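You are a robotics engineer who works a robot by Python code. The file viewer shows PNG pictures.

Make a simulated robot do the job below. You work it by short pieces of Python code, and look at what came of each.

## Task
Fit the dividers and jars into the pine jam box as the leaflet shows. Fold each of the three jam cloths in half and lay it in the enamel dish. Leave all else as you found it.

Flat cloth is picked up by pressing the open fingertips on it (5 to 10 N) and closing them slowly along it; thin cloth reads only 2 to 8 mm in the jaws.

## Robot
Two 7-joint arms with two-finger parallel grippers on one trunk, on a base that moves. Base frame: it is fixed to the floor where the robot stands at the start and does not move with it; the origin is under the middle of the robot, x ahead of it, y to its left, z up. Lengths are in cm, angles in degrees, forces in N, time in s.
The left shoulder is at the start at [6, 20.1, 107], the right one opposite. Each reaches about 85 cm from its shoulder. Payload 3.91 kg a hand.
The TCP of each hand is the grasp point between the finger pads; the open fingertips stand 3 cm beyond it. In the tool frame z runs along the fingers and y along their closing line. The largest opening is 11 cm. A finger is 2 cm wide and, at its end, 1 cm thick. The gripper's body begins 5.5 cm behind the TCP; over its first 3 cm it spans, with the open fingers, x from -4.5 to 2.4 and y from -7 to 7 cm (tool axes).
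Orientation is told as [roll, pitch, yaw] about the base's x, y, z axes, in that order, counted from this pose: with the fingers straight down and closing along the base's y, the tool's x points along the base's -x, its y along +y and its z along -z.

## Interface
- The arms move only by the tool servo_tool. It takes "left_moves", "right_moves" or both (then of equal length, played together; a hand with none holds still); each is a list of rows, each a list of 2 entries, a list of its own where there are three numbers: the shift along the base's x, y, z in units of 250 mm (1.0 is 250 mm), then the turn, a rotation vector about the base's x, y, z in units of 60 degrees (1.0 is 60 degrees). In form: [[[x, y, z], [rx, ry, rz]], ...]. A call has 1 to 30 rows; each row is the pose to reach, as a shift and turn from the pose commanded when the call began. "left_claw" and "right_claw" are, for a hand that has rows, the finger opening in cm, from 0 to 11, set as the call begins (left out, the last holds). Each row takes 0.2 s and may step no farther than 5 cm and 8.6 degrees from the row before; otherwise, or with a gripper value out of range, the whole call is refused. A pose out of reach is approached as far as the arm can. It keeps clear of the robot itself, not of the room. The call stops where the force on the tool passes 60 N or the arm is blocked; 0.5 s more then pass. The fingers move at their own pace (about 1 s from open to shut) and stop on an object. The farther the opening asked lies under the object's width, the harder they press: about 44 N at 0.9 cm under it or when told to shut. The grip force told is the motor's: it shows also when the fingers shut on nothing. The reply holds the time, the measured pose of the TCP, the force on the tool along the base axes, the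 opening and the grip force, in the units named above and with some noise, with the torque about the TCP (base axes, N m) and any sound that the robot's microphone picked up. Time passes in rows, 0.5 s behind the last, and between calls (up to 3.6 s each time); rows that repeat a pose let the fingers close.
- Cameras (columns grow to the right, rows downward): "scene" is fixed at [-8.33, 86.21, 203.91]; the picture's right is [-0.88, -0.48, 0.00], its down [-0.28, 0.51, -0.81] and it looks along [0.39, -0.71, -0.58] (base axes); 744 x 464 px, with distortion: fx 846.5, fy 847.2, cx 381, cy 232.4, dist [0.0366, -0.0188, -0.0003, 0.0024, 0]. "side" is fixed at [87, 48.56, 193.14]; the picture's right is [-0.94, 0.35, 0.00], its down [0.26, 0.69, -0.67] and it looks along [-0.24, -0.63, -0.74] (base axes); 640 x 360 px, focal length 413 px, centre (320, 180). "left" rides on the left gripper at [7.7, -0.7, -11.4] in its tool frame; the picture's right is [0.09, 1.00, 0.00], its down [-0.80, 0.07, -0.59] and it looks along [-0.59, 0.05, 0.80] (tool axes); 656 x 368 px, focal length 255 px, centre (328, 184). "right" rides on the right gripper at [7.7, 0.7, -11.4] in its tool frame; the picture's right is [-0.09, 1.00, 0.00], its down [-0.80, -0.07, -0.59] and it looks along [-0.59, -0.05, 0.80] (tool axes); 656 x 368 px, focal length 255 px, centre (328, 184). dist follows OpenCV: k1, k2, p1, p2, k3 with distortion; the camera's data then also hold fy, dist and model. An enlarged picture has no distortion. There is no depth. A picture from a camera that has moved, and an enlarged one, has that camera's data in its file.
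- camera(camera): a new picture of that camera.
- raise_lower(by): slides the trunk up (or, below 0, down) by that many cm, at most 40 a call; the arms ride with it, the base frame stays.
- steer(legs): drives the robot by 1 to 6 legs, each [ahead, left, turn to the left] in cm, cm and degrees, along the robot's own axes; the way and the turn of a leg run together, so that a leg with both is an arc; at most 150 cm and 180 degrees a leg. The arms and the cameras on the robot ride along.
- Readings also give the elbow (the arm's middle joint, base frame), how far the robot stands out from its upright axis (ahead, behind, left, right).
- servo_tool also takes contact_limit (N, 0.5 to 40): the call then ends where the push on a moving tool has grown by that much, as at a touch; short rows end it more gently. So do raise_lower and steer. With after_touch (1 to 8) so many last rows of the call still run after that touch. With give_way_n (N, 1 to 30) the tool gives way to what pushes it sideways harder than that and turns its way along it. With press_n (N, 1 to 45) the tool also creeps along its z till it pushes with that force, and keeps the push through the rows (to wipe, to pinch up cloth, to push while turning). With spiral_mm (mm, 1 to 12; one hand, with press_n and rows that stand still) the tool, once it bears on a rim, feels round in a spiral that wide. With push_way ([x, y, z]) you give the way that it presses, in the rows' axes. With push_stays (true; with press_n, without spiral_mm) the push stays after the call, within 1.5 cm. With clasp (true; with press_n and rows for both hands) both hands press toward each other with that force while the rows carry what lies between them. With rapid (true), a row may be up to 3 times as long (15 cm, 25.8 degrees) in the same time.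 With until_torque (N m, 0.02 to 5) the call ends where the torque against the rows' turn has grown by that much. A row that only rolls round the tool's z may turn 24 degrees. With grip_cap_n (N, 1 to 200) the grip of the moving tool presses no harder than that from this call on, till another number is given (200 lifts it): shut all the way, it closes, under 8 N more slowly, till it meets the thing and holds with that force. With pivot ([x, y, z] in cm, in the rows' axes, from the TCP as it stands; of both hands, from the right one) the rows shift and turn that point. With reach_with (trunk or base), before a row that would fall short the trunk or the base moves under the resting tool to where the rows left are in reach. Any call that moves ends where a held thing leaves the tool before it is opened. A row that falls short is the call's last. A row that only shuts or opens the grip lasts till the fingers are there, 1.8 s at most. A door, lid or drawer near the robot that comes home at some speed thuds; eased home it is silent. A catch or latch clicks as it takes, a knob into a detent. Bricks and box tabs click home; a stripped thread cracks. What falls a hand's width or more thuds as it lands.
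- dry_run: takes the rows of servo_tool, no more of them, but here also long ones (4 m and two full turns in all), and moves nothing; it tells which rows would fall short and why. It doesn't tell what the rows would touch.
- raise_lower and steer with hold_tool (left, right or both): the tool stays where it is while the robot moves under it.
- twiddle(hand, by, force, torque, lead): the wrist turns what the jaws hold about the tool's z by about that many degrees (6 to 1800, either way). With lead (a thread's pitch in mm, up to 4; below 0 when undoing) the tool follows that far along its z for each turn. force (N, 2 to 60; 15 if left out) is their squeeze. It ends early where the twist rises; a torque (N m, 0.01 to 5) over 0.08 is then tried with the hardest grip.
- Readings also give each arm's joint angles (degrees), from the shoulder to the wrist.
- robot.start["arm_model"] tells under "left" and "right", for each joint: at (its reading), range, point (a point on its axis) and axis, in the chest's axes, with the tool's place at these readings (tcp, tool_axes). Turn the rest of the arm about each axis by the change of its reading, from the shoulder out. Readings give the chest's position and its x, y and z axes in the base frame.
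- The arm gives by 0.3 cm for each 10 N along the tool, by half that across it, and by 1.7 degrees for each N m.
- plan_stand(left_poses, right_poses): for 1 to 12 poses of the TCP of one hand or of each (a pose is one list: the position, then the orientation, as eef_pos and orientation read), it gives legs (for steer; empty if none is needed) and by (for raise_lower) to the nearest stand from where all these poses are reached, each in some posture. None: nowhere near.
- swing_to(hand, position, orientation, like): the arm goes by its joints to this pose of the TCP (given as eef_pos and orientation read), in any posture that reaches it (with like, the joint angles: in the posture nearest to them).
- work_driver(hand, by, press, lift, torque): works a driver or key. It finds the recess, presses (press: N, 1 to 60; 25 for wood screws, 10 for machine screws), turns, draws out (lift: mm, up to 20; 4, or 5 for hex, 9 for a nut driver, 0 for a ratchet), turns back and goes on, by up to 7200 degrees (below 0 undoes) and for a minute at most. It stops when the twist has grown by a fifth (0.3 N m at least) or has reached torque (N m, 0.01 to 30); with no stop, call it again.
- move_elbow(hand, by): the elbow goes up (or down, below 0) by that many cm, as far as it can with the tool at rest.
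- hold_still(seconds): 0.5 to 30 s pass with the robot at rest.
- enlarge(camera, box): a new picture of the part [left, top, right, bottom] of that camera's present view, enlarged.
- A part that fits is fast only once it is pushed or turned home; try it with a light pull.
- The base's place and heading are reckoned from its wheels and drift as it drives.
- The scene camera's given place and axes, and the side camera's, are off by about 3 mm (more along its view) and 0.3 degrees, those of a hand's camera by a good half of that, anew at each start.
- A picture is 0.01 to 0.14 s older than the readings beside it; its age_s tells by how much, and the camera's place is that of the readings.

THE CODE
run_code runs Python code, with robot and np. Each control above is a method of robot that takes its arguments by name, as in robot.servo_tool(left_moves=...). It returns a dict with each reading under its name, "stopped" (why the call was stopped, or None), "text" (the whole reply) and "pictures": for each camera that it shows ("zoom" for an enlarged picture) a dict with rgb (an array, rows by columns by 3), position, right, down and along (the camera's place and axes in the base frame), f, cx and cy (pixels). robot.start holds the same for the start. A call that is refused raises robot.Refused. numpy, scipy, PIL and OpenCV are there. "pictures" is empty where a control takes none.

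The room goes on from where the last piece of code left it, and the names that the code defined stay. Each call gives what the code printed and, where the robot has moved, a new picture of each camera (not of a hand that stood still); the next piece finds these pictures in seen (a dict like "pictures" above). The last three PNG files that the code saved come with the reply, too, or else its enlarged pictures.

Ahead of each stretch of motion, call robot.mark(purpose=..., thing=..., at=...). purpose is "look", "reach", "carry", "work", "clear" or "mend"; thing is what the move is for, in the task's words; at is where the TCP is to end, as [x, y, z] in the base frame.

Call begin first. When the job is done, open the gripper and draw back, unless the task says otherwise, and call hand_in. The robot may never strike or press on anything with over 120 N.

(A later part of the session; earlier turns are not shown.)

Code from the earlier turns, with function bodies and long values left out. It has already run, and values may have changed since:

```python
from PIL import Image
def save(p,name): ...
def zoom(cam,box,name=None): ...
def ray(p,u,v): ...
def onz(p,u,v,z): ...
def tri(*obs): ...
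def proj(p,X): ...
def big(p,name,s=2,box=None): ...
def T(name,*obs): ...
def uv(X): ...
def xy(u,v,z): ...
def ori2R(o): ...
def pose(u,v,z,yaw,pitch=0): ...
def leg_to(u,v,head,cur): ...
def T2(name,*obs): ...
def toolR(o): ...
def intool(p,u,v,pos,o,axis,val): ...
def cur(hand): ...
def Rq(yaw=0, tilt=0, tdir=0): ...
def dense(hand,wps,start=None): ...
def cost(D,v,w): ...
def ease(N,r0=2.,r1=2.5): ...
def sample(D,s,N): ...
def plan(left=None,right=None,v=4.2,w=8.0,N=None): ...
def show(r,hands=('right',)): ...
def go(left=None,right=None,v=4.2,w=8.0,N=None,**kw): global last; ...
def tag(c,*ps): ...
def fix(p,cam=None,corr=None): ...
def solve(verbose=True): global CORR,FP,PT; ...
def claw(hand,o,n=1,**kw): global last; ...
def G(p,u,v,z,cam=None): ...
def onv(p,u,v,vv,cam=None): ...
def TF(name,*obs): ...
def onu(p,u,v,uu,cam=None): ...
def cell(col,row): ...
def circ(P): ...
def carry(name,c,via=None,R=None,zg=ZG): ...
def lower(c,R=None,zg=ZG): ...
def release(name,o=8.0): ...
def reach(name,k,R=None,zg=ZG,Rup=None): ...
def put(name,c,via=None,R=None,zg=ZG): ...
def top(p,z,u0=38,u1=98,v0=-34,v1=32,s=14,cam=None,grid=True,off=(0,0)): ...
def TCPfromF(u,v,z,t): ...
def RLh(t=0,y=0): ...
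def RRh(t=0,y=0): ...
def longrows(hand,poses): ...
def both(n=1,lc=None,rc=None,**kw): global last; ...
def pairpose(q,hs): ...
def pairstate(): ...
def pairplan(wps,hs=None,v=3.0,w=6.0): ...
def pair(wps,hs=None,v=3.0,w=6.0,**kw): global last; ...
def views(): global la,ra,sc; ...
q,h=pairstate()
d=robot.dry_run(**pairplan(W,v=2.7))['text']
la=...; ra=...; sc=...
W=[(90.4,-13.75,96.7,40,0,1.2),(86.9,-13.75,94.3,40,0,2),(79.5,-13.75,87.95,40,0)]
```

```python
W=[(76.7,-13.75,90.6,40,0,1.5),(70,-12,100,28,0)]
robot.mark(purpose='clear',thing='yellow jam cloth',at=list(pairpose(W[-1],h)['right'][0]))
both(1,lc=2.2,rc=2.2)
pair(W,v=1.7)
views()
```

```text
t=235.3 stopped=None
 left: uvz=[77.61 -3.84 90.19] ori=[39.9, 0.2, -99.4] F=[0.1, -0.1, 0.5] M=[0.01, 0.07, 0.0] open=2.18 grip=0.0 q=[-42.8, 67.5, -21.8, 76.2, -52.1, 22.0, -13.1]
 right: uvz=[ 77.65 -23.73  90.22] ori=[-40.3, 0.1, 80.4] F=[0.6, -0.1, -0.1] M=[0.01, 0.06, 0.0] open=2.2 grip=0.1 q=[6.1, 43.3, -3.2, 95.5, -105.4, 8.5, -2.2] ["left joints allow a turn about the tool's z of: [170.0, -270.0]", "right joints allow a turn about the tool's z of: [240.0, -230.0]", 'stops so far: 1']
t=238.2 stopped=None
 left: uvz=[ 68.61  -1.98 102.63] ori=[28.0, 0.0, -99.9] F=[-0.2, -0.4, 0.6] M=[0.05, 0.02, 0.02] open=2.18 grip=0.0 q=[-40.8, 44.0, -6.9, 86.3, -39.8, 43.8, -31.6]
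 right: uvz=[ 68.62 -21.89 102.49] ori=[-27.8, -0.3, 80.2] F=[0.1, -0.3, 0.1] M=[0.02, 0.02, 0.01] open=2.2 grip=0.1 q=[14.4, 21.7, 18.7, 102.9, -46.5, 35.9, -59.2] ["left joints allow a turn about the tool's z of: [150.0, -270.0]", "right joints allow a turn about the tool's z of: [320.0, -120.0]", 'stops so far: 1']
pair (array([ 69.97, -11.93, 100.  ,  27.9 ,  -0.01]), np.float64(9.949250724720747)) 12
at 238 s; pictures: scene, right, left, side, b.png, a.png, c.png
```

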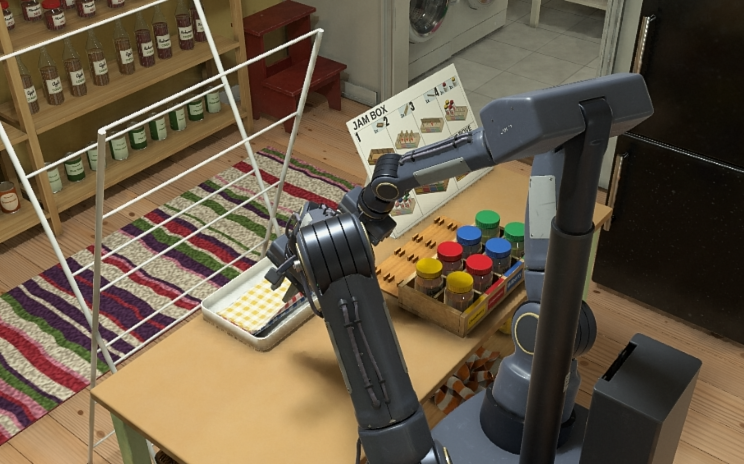

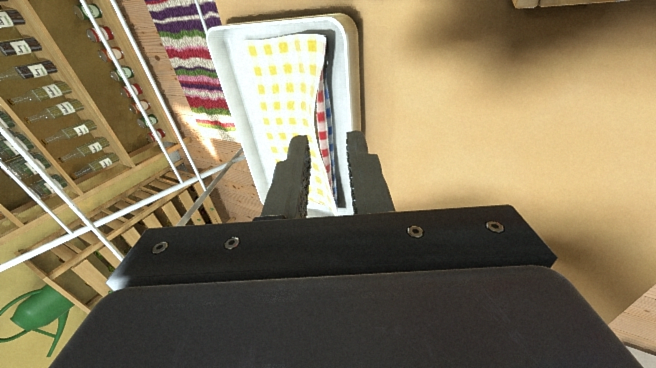

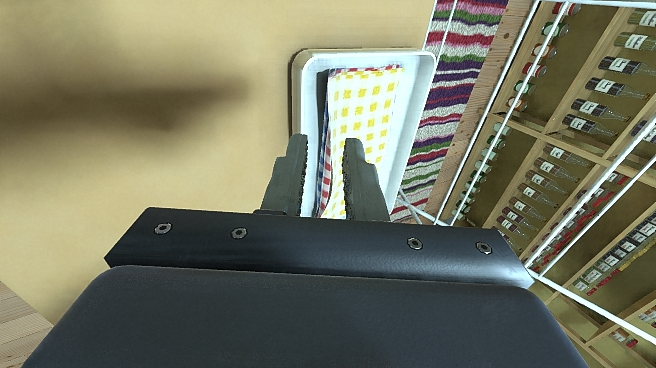

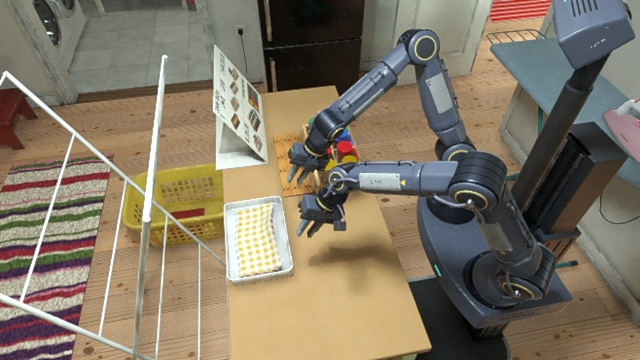

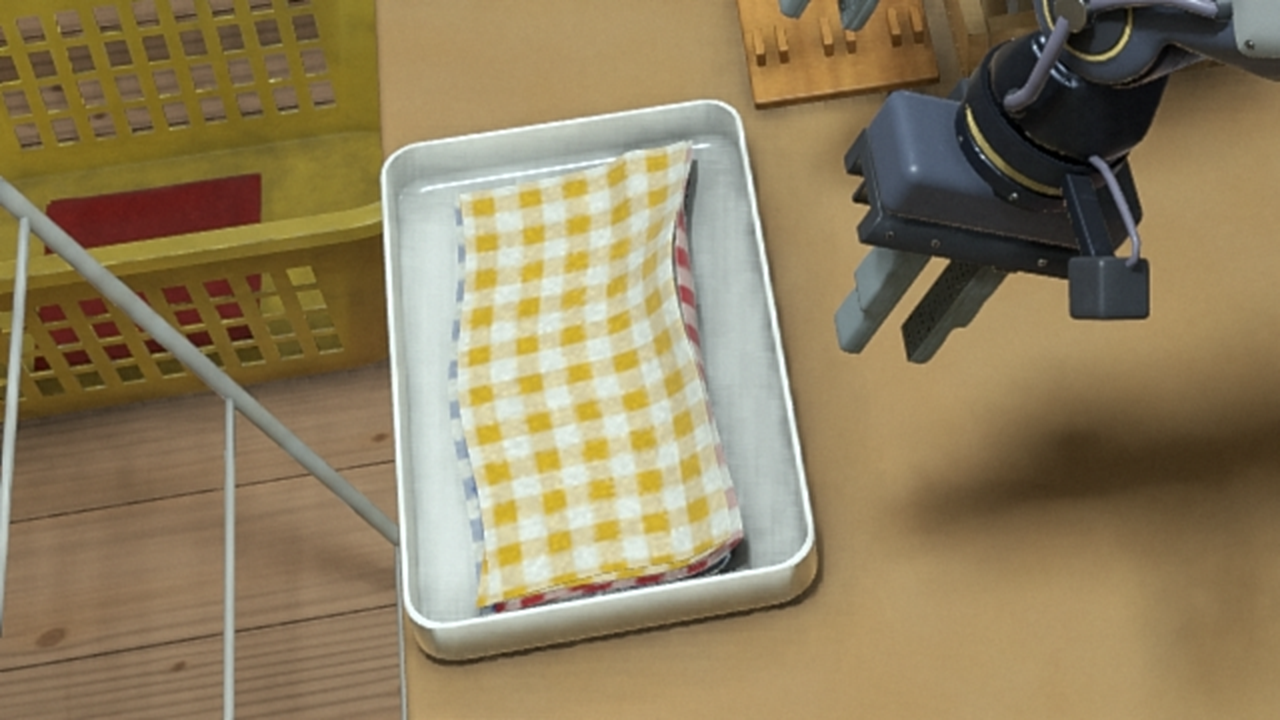

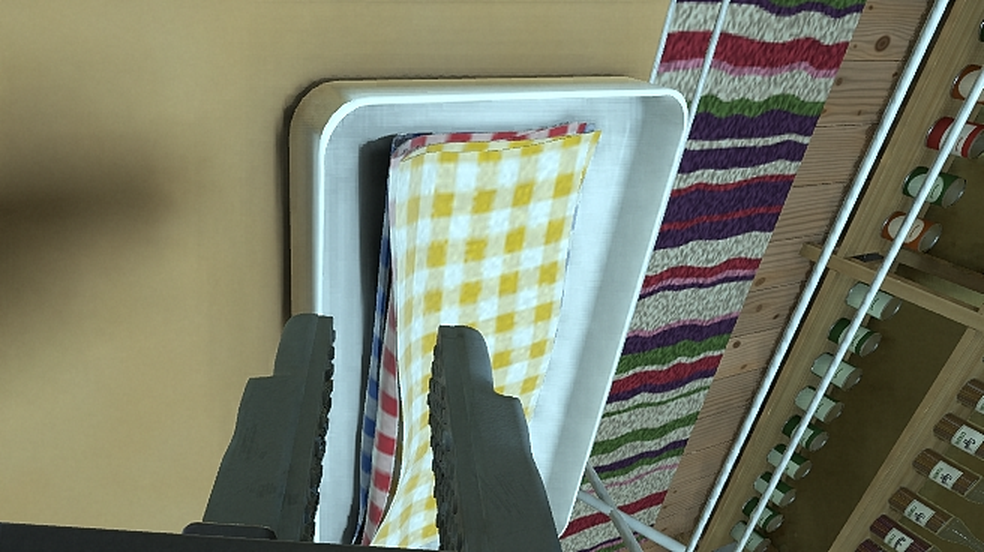

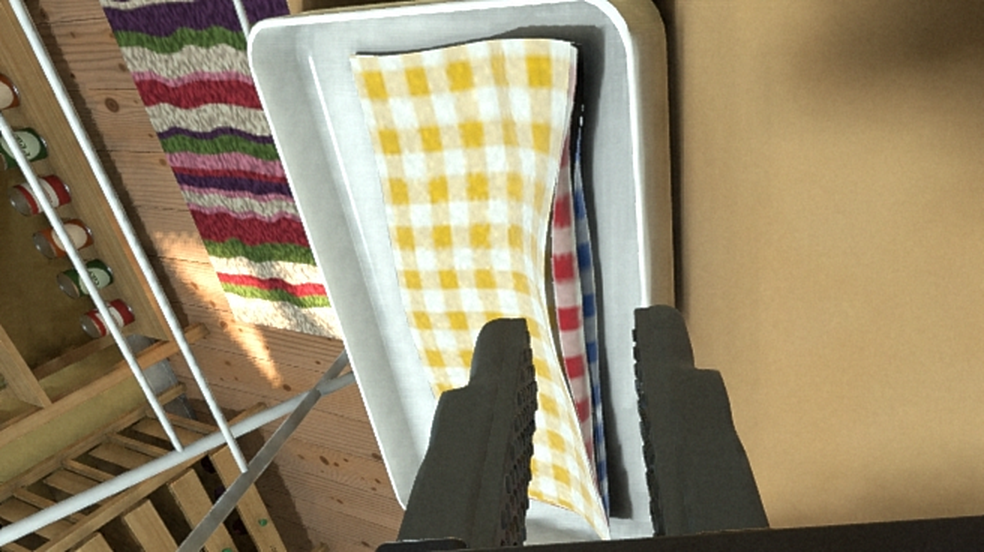

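```python
k=2/1.5
TF('yel fold R',(sc,692,142),(ra,575*k,45*k)); TF('yel fold L',(sc,741,534),(la,392*k,166*k))
TF('yel edge R',(sc,459,198),(ra,352*k,56*k)); TF('yel edge L',(sc,479,606),(la,600*k,131*k))
# fold line: intersect the side camera's outline with the right camera's outline
def curve(p,pts,n=120):
    pts=np.array(pts,float); t=np.linspace(0,len(pts)-1,n); return [(np.interp(x,range(len(pts)),pts[:,0]),np.interp(x,range(len(pts)),pts[:,1])) for x in t]
cs=curve(sc,[(692,142),(686,190),(676,225),(673,260),(678,300),(688,350),(705,405),(722,465),(741,534)])
fr,fs=fix(ra),fix(sc)
for u,v in [(566,120),(554,190),(546,250),(548,310),(566,395),(590,480)]:
    best=min((tri((fr,u/1.5,v/1.5),(fs,a/2,b/2)) for a,b in cs),key=lambda r:r[1][0]); print(uv(best[0]),np.round(best[1],2))
cb=zoom('scene',[195,255,320,355]); big(cb,'a.png',2)
cb2=zoom('scene',[390,195,550,345]); big(cb2,'b.png',2)
```

```text
yel fold R [ 76.96 -26.03  86.44] [0.07 0.07]
yel fold L [77.31 -1.75 86.68] [0.01 0.01]
yel edge R [ 89.5  -25.71  84.84] [0.13 0.13]
yel edge L [89.8  -1.19 84.91] [0.05 0.05]
[ 77.55 -23.48  86.48] [0. 0.]
[ 78.29 -20.86  86.75] [0. 0.]
[ 78.69 -18.48  87.32] [0. 0.]
[ 78.8  -15.8   87.63] [0.01 0.01]
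[ 78.52 -11.23  87.46] [0.01 0.01]
[77.83 -5.85 87.21] [0.01 0.01]
at 238 s; pictures: a.png, b.png
```

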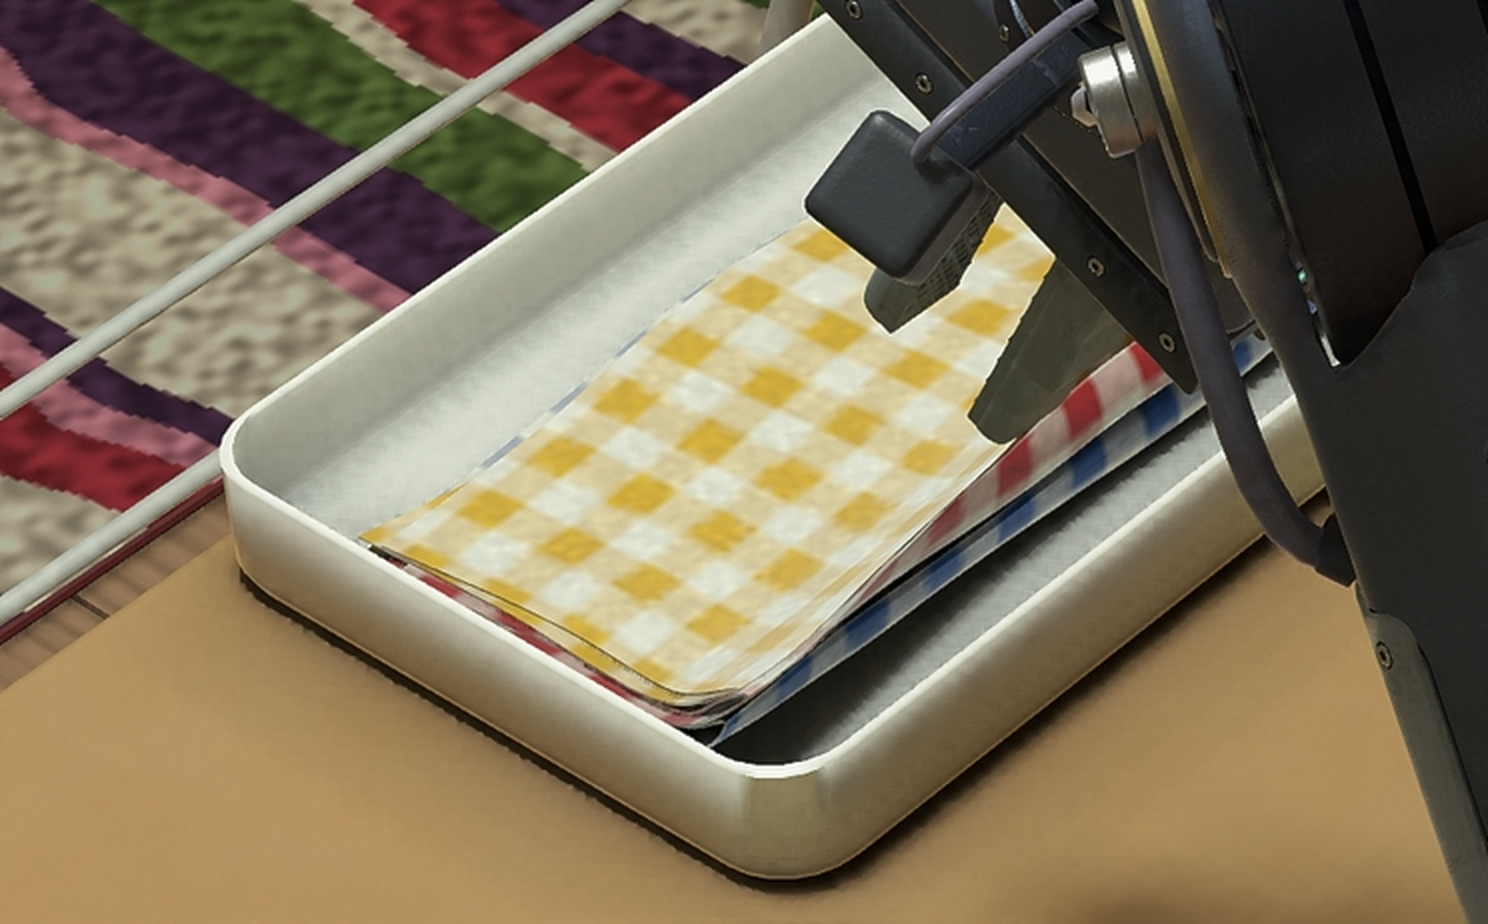

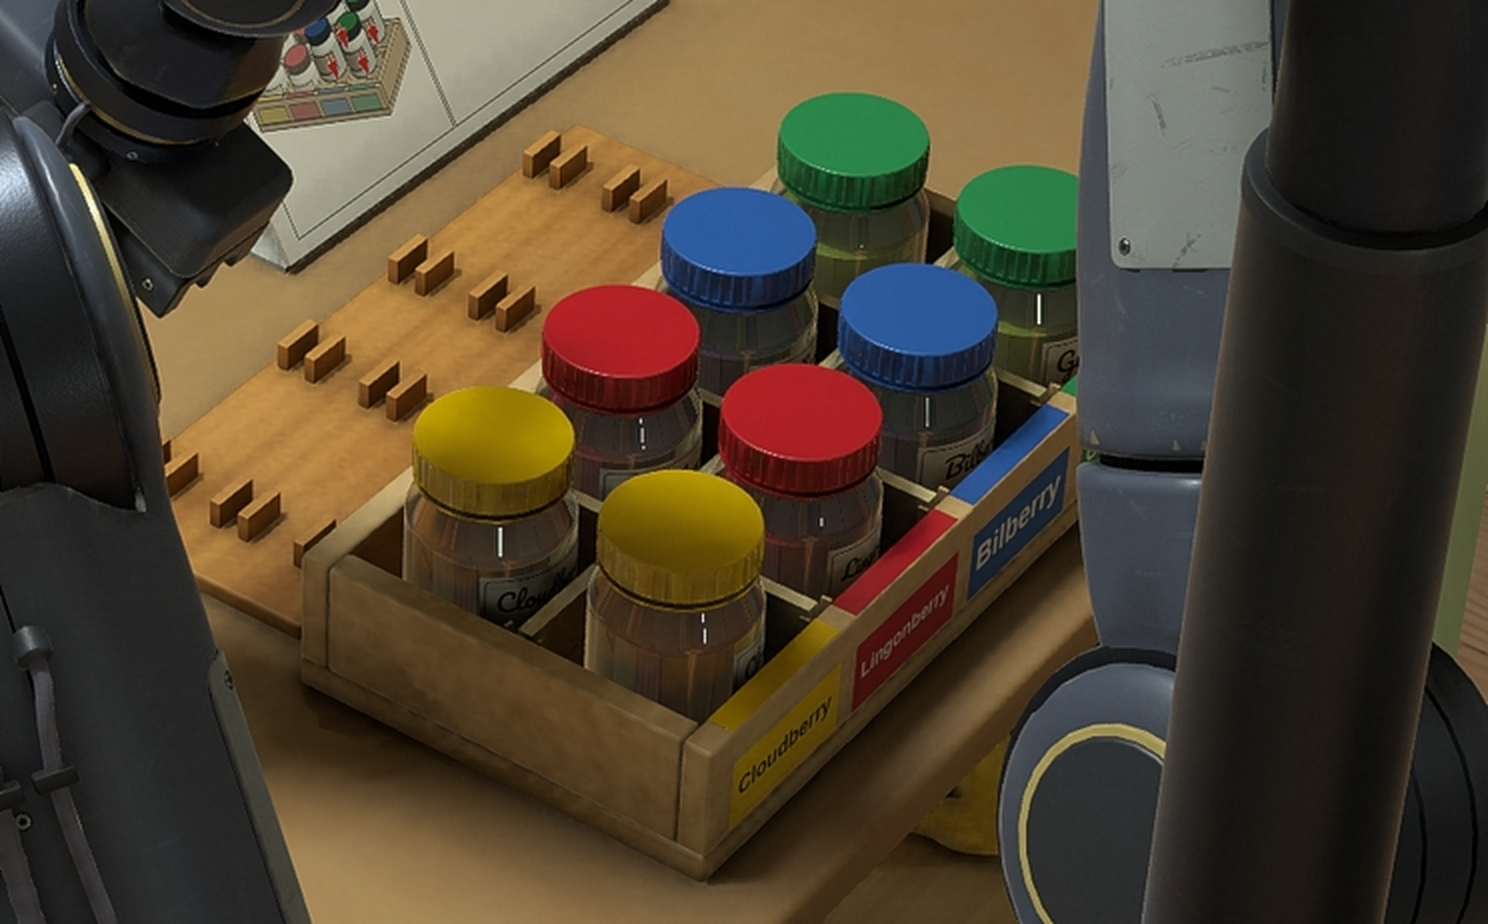

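```python
W=[(52,0,104,0,0)]
robot.mark(purpose='clear',thing='jam cloths and enamel dish',at=list(pairpose(W[-1],12)['right'][0]))
pair(W,12,v=3.0,left_claw=11,right_claw=11)
sc=zoom('side',[205,90,385,295]); big(sc,'a.png',2)
cb=zoom('scene',[195,230,360,360]); big(cb,'b.png',1.6)
```

```text
t=241.5 stopped=None
 left: uvz=[ 52.03  11.95 106.82] ori=[-0.3, 0.0, -99.7] F=[-0.1, -0.6, 0.5] M=[0.06, -0.02, -0.01] open=10.96 grip=0.0 q=[-27.8, 16.8, 1.0, 106.5, -19.1, 68.0, -52.8]
 right: uvz=[ 52.08 -12.07 106.95] ori=[0.0, 0.3, 80.4] F=[0.0, -0.1, 0.2] M=[0.01, 0.01, 0.0] open=10.98 grip=0.0 q=[3.1, 12.5, 27.8, 109.5, -25.9, 70.4, -53.7] ["left joints allow a turn about the tool's z of: [130.0, -300.0]", "right joints allow a turn about the tool's z of: [230.0, -150.0]", 'stops so far: 1']
pair (array([ 52.05,  -0.07, 103.99,  -0.15,   0.15]), np.float64(12.01551606670557)) 11
at 242 s; pictures: scene, right, left, side, a.png, b.png
```

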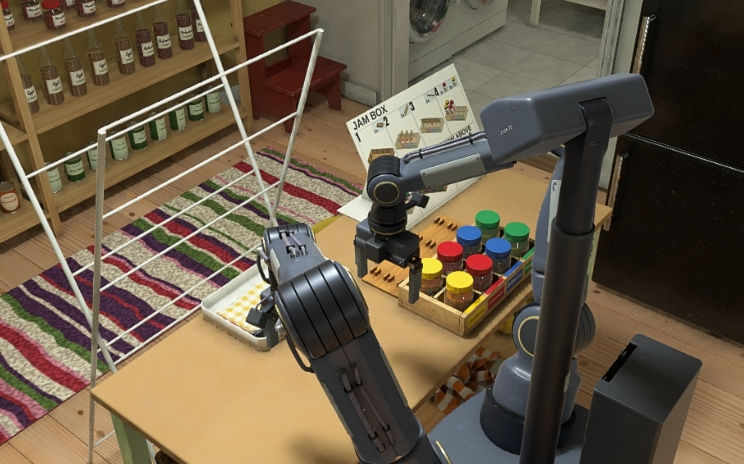

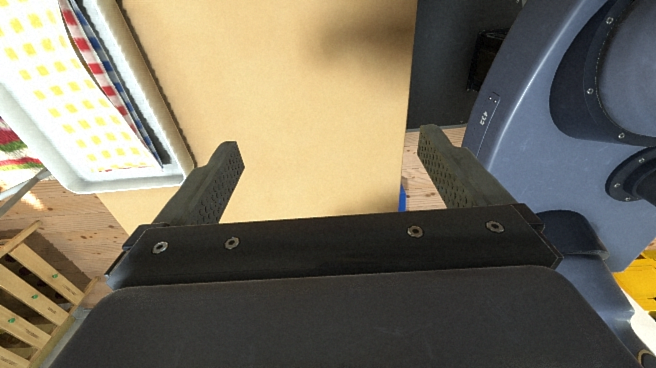

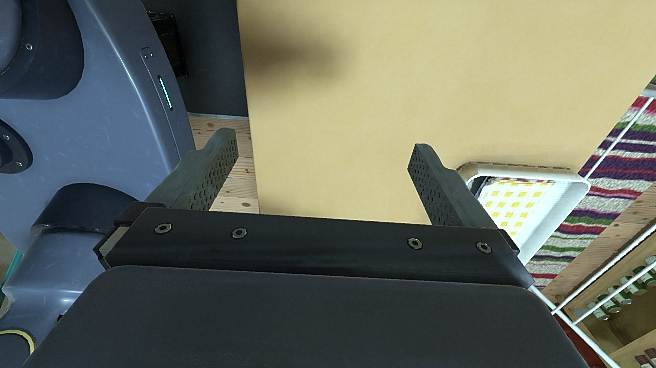

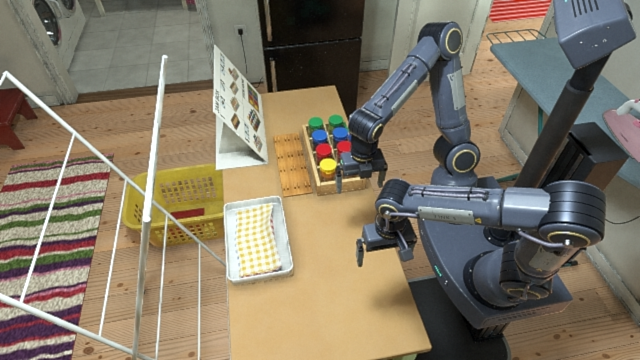

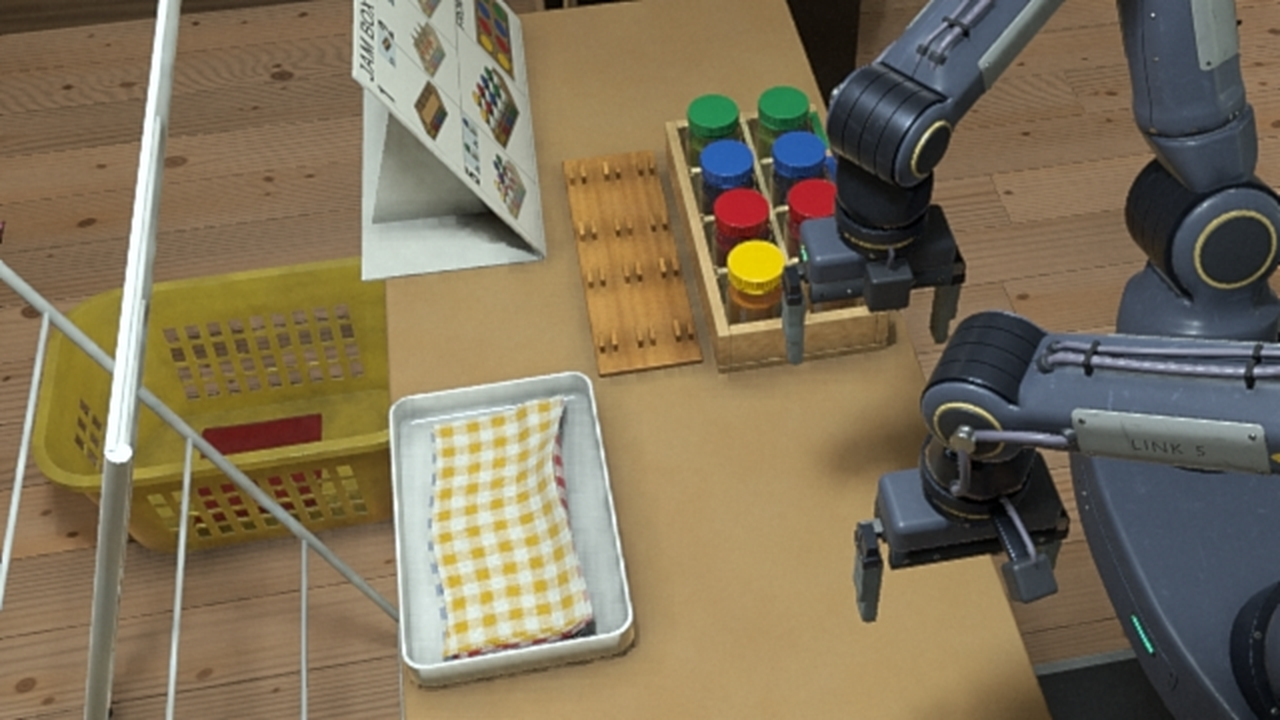

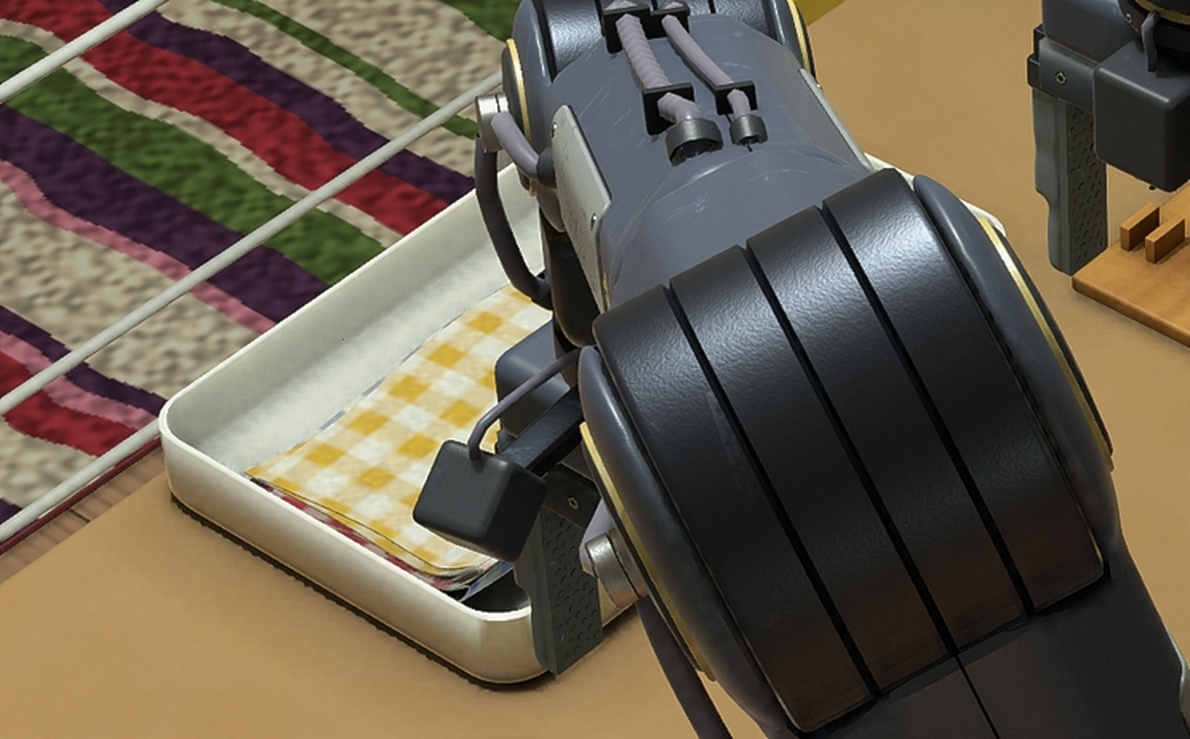

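Request:
hand_in()

```text
Handed in.
```

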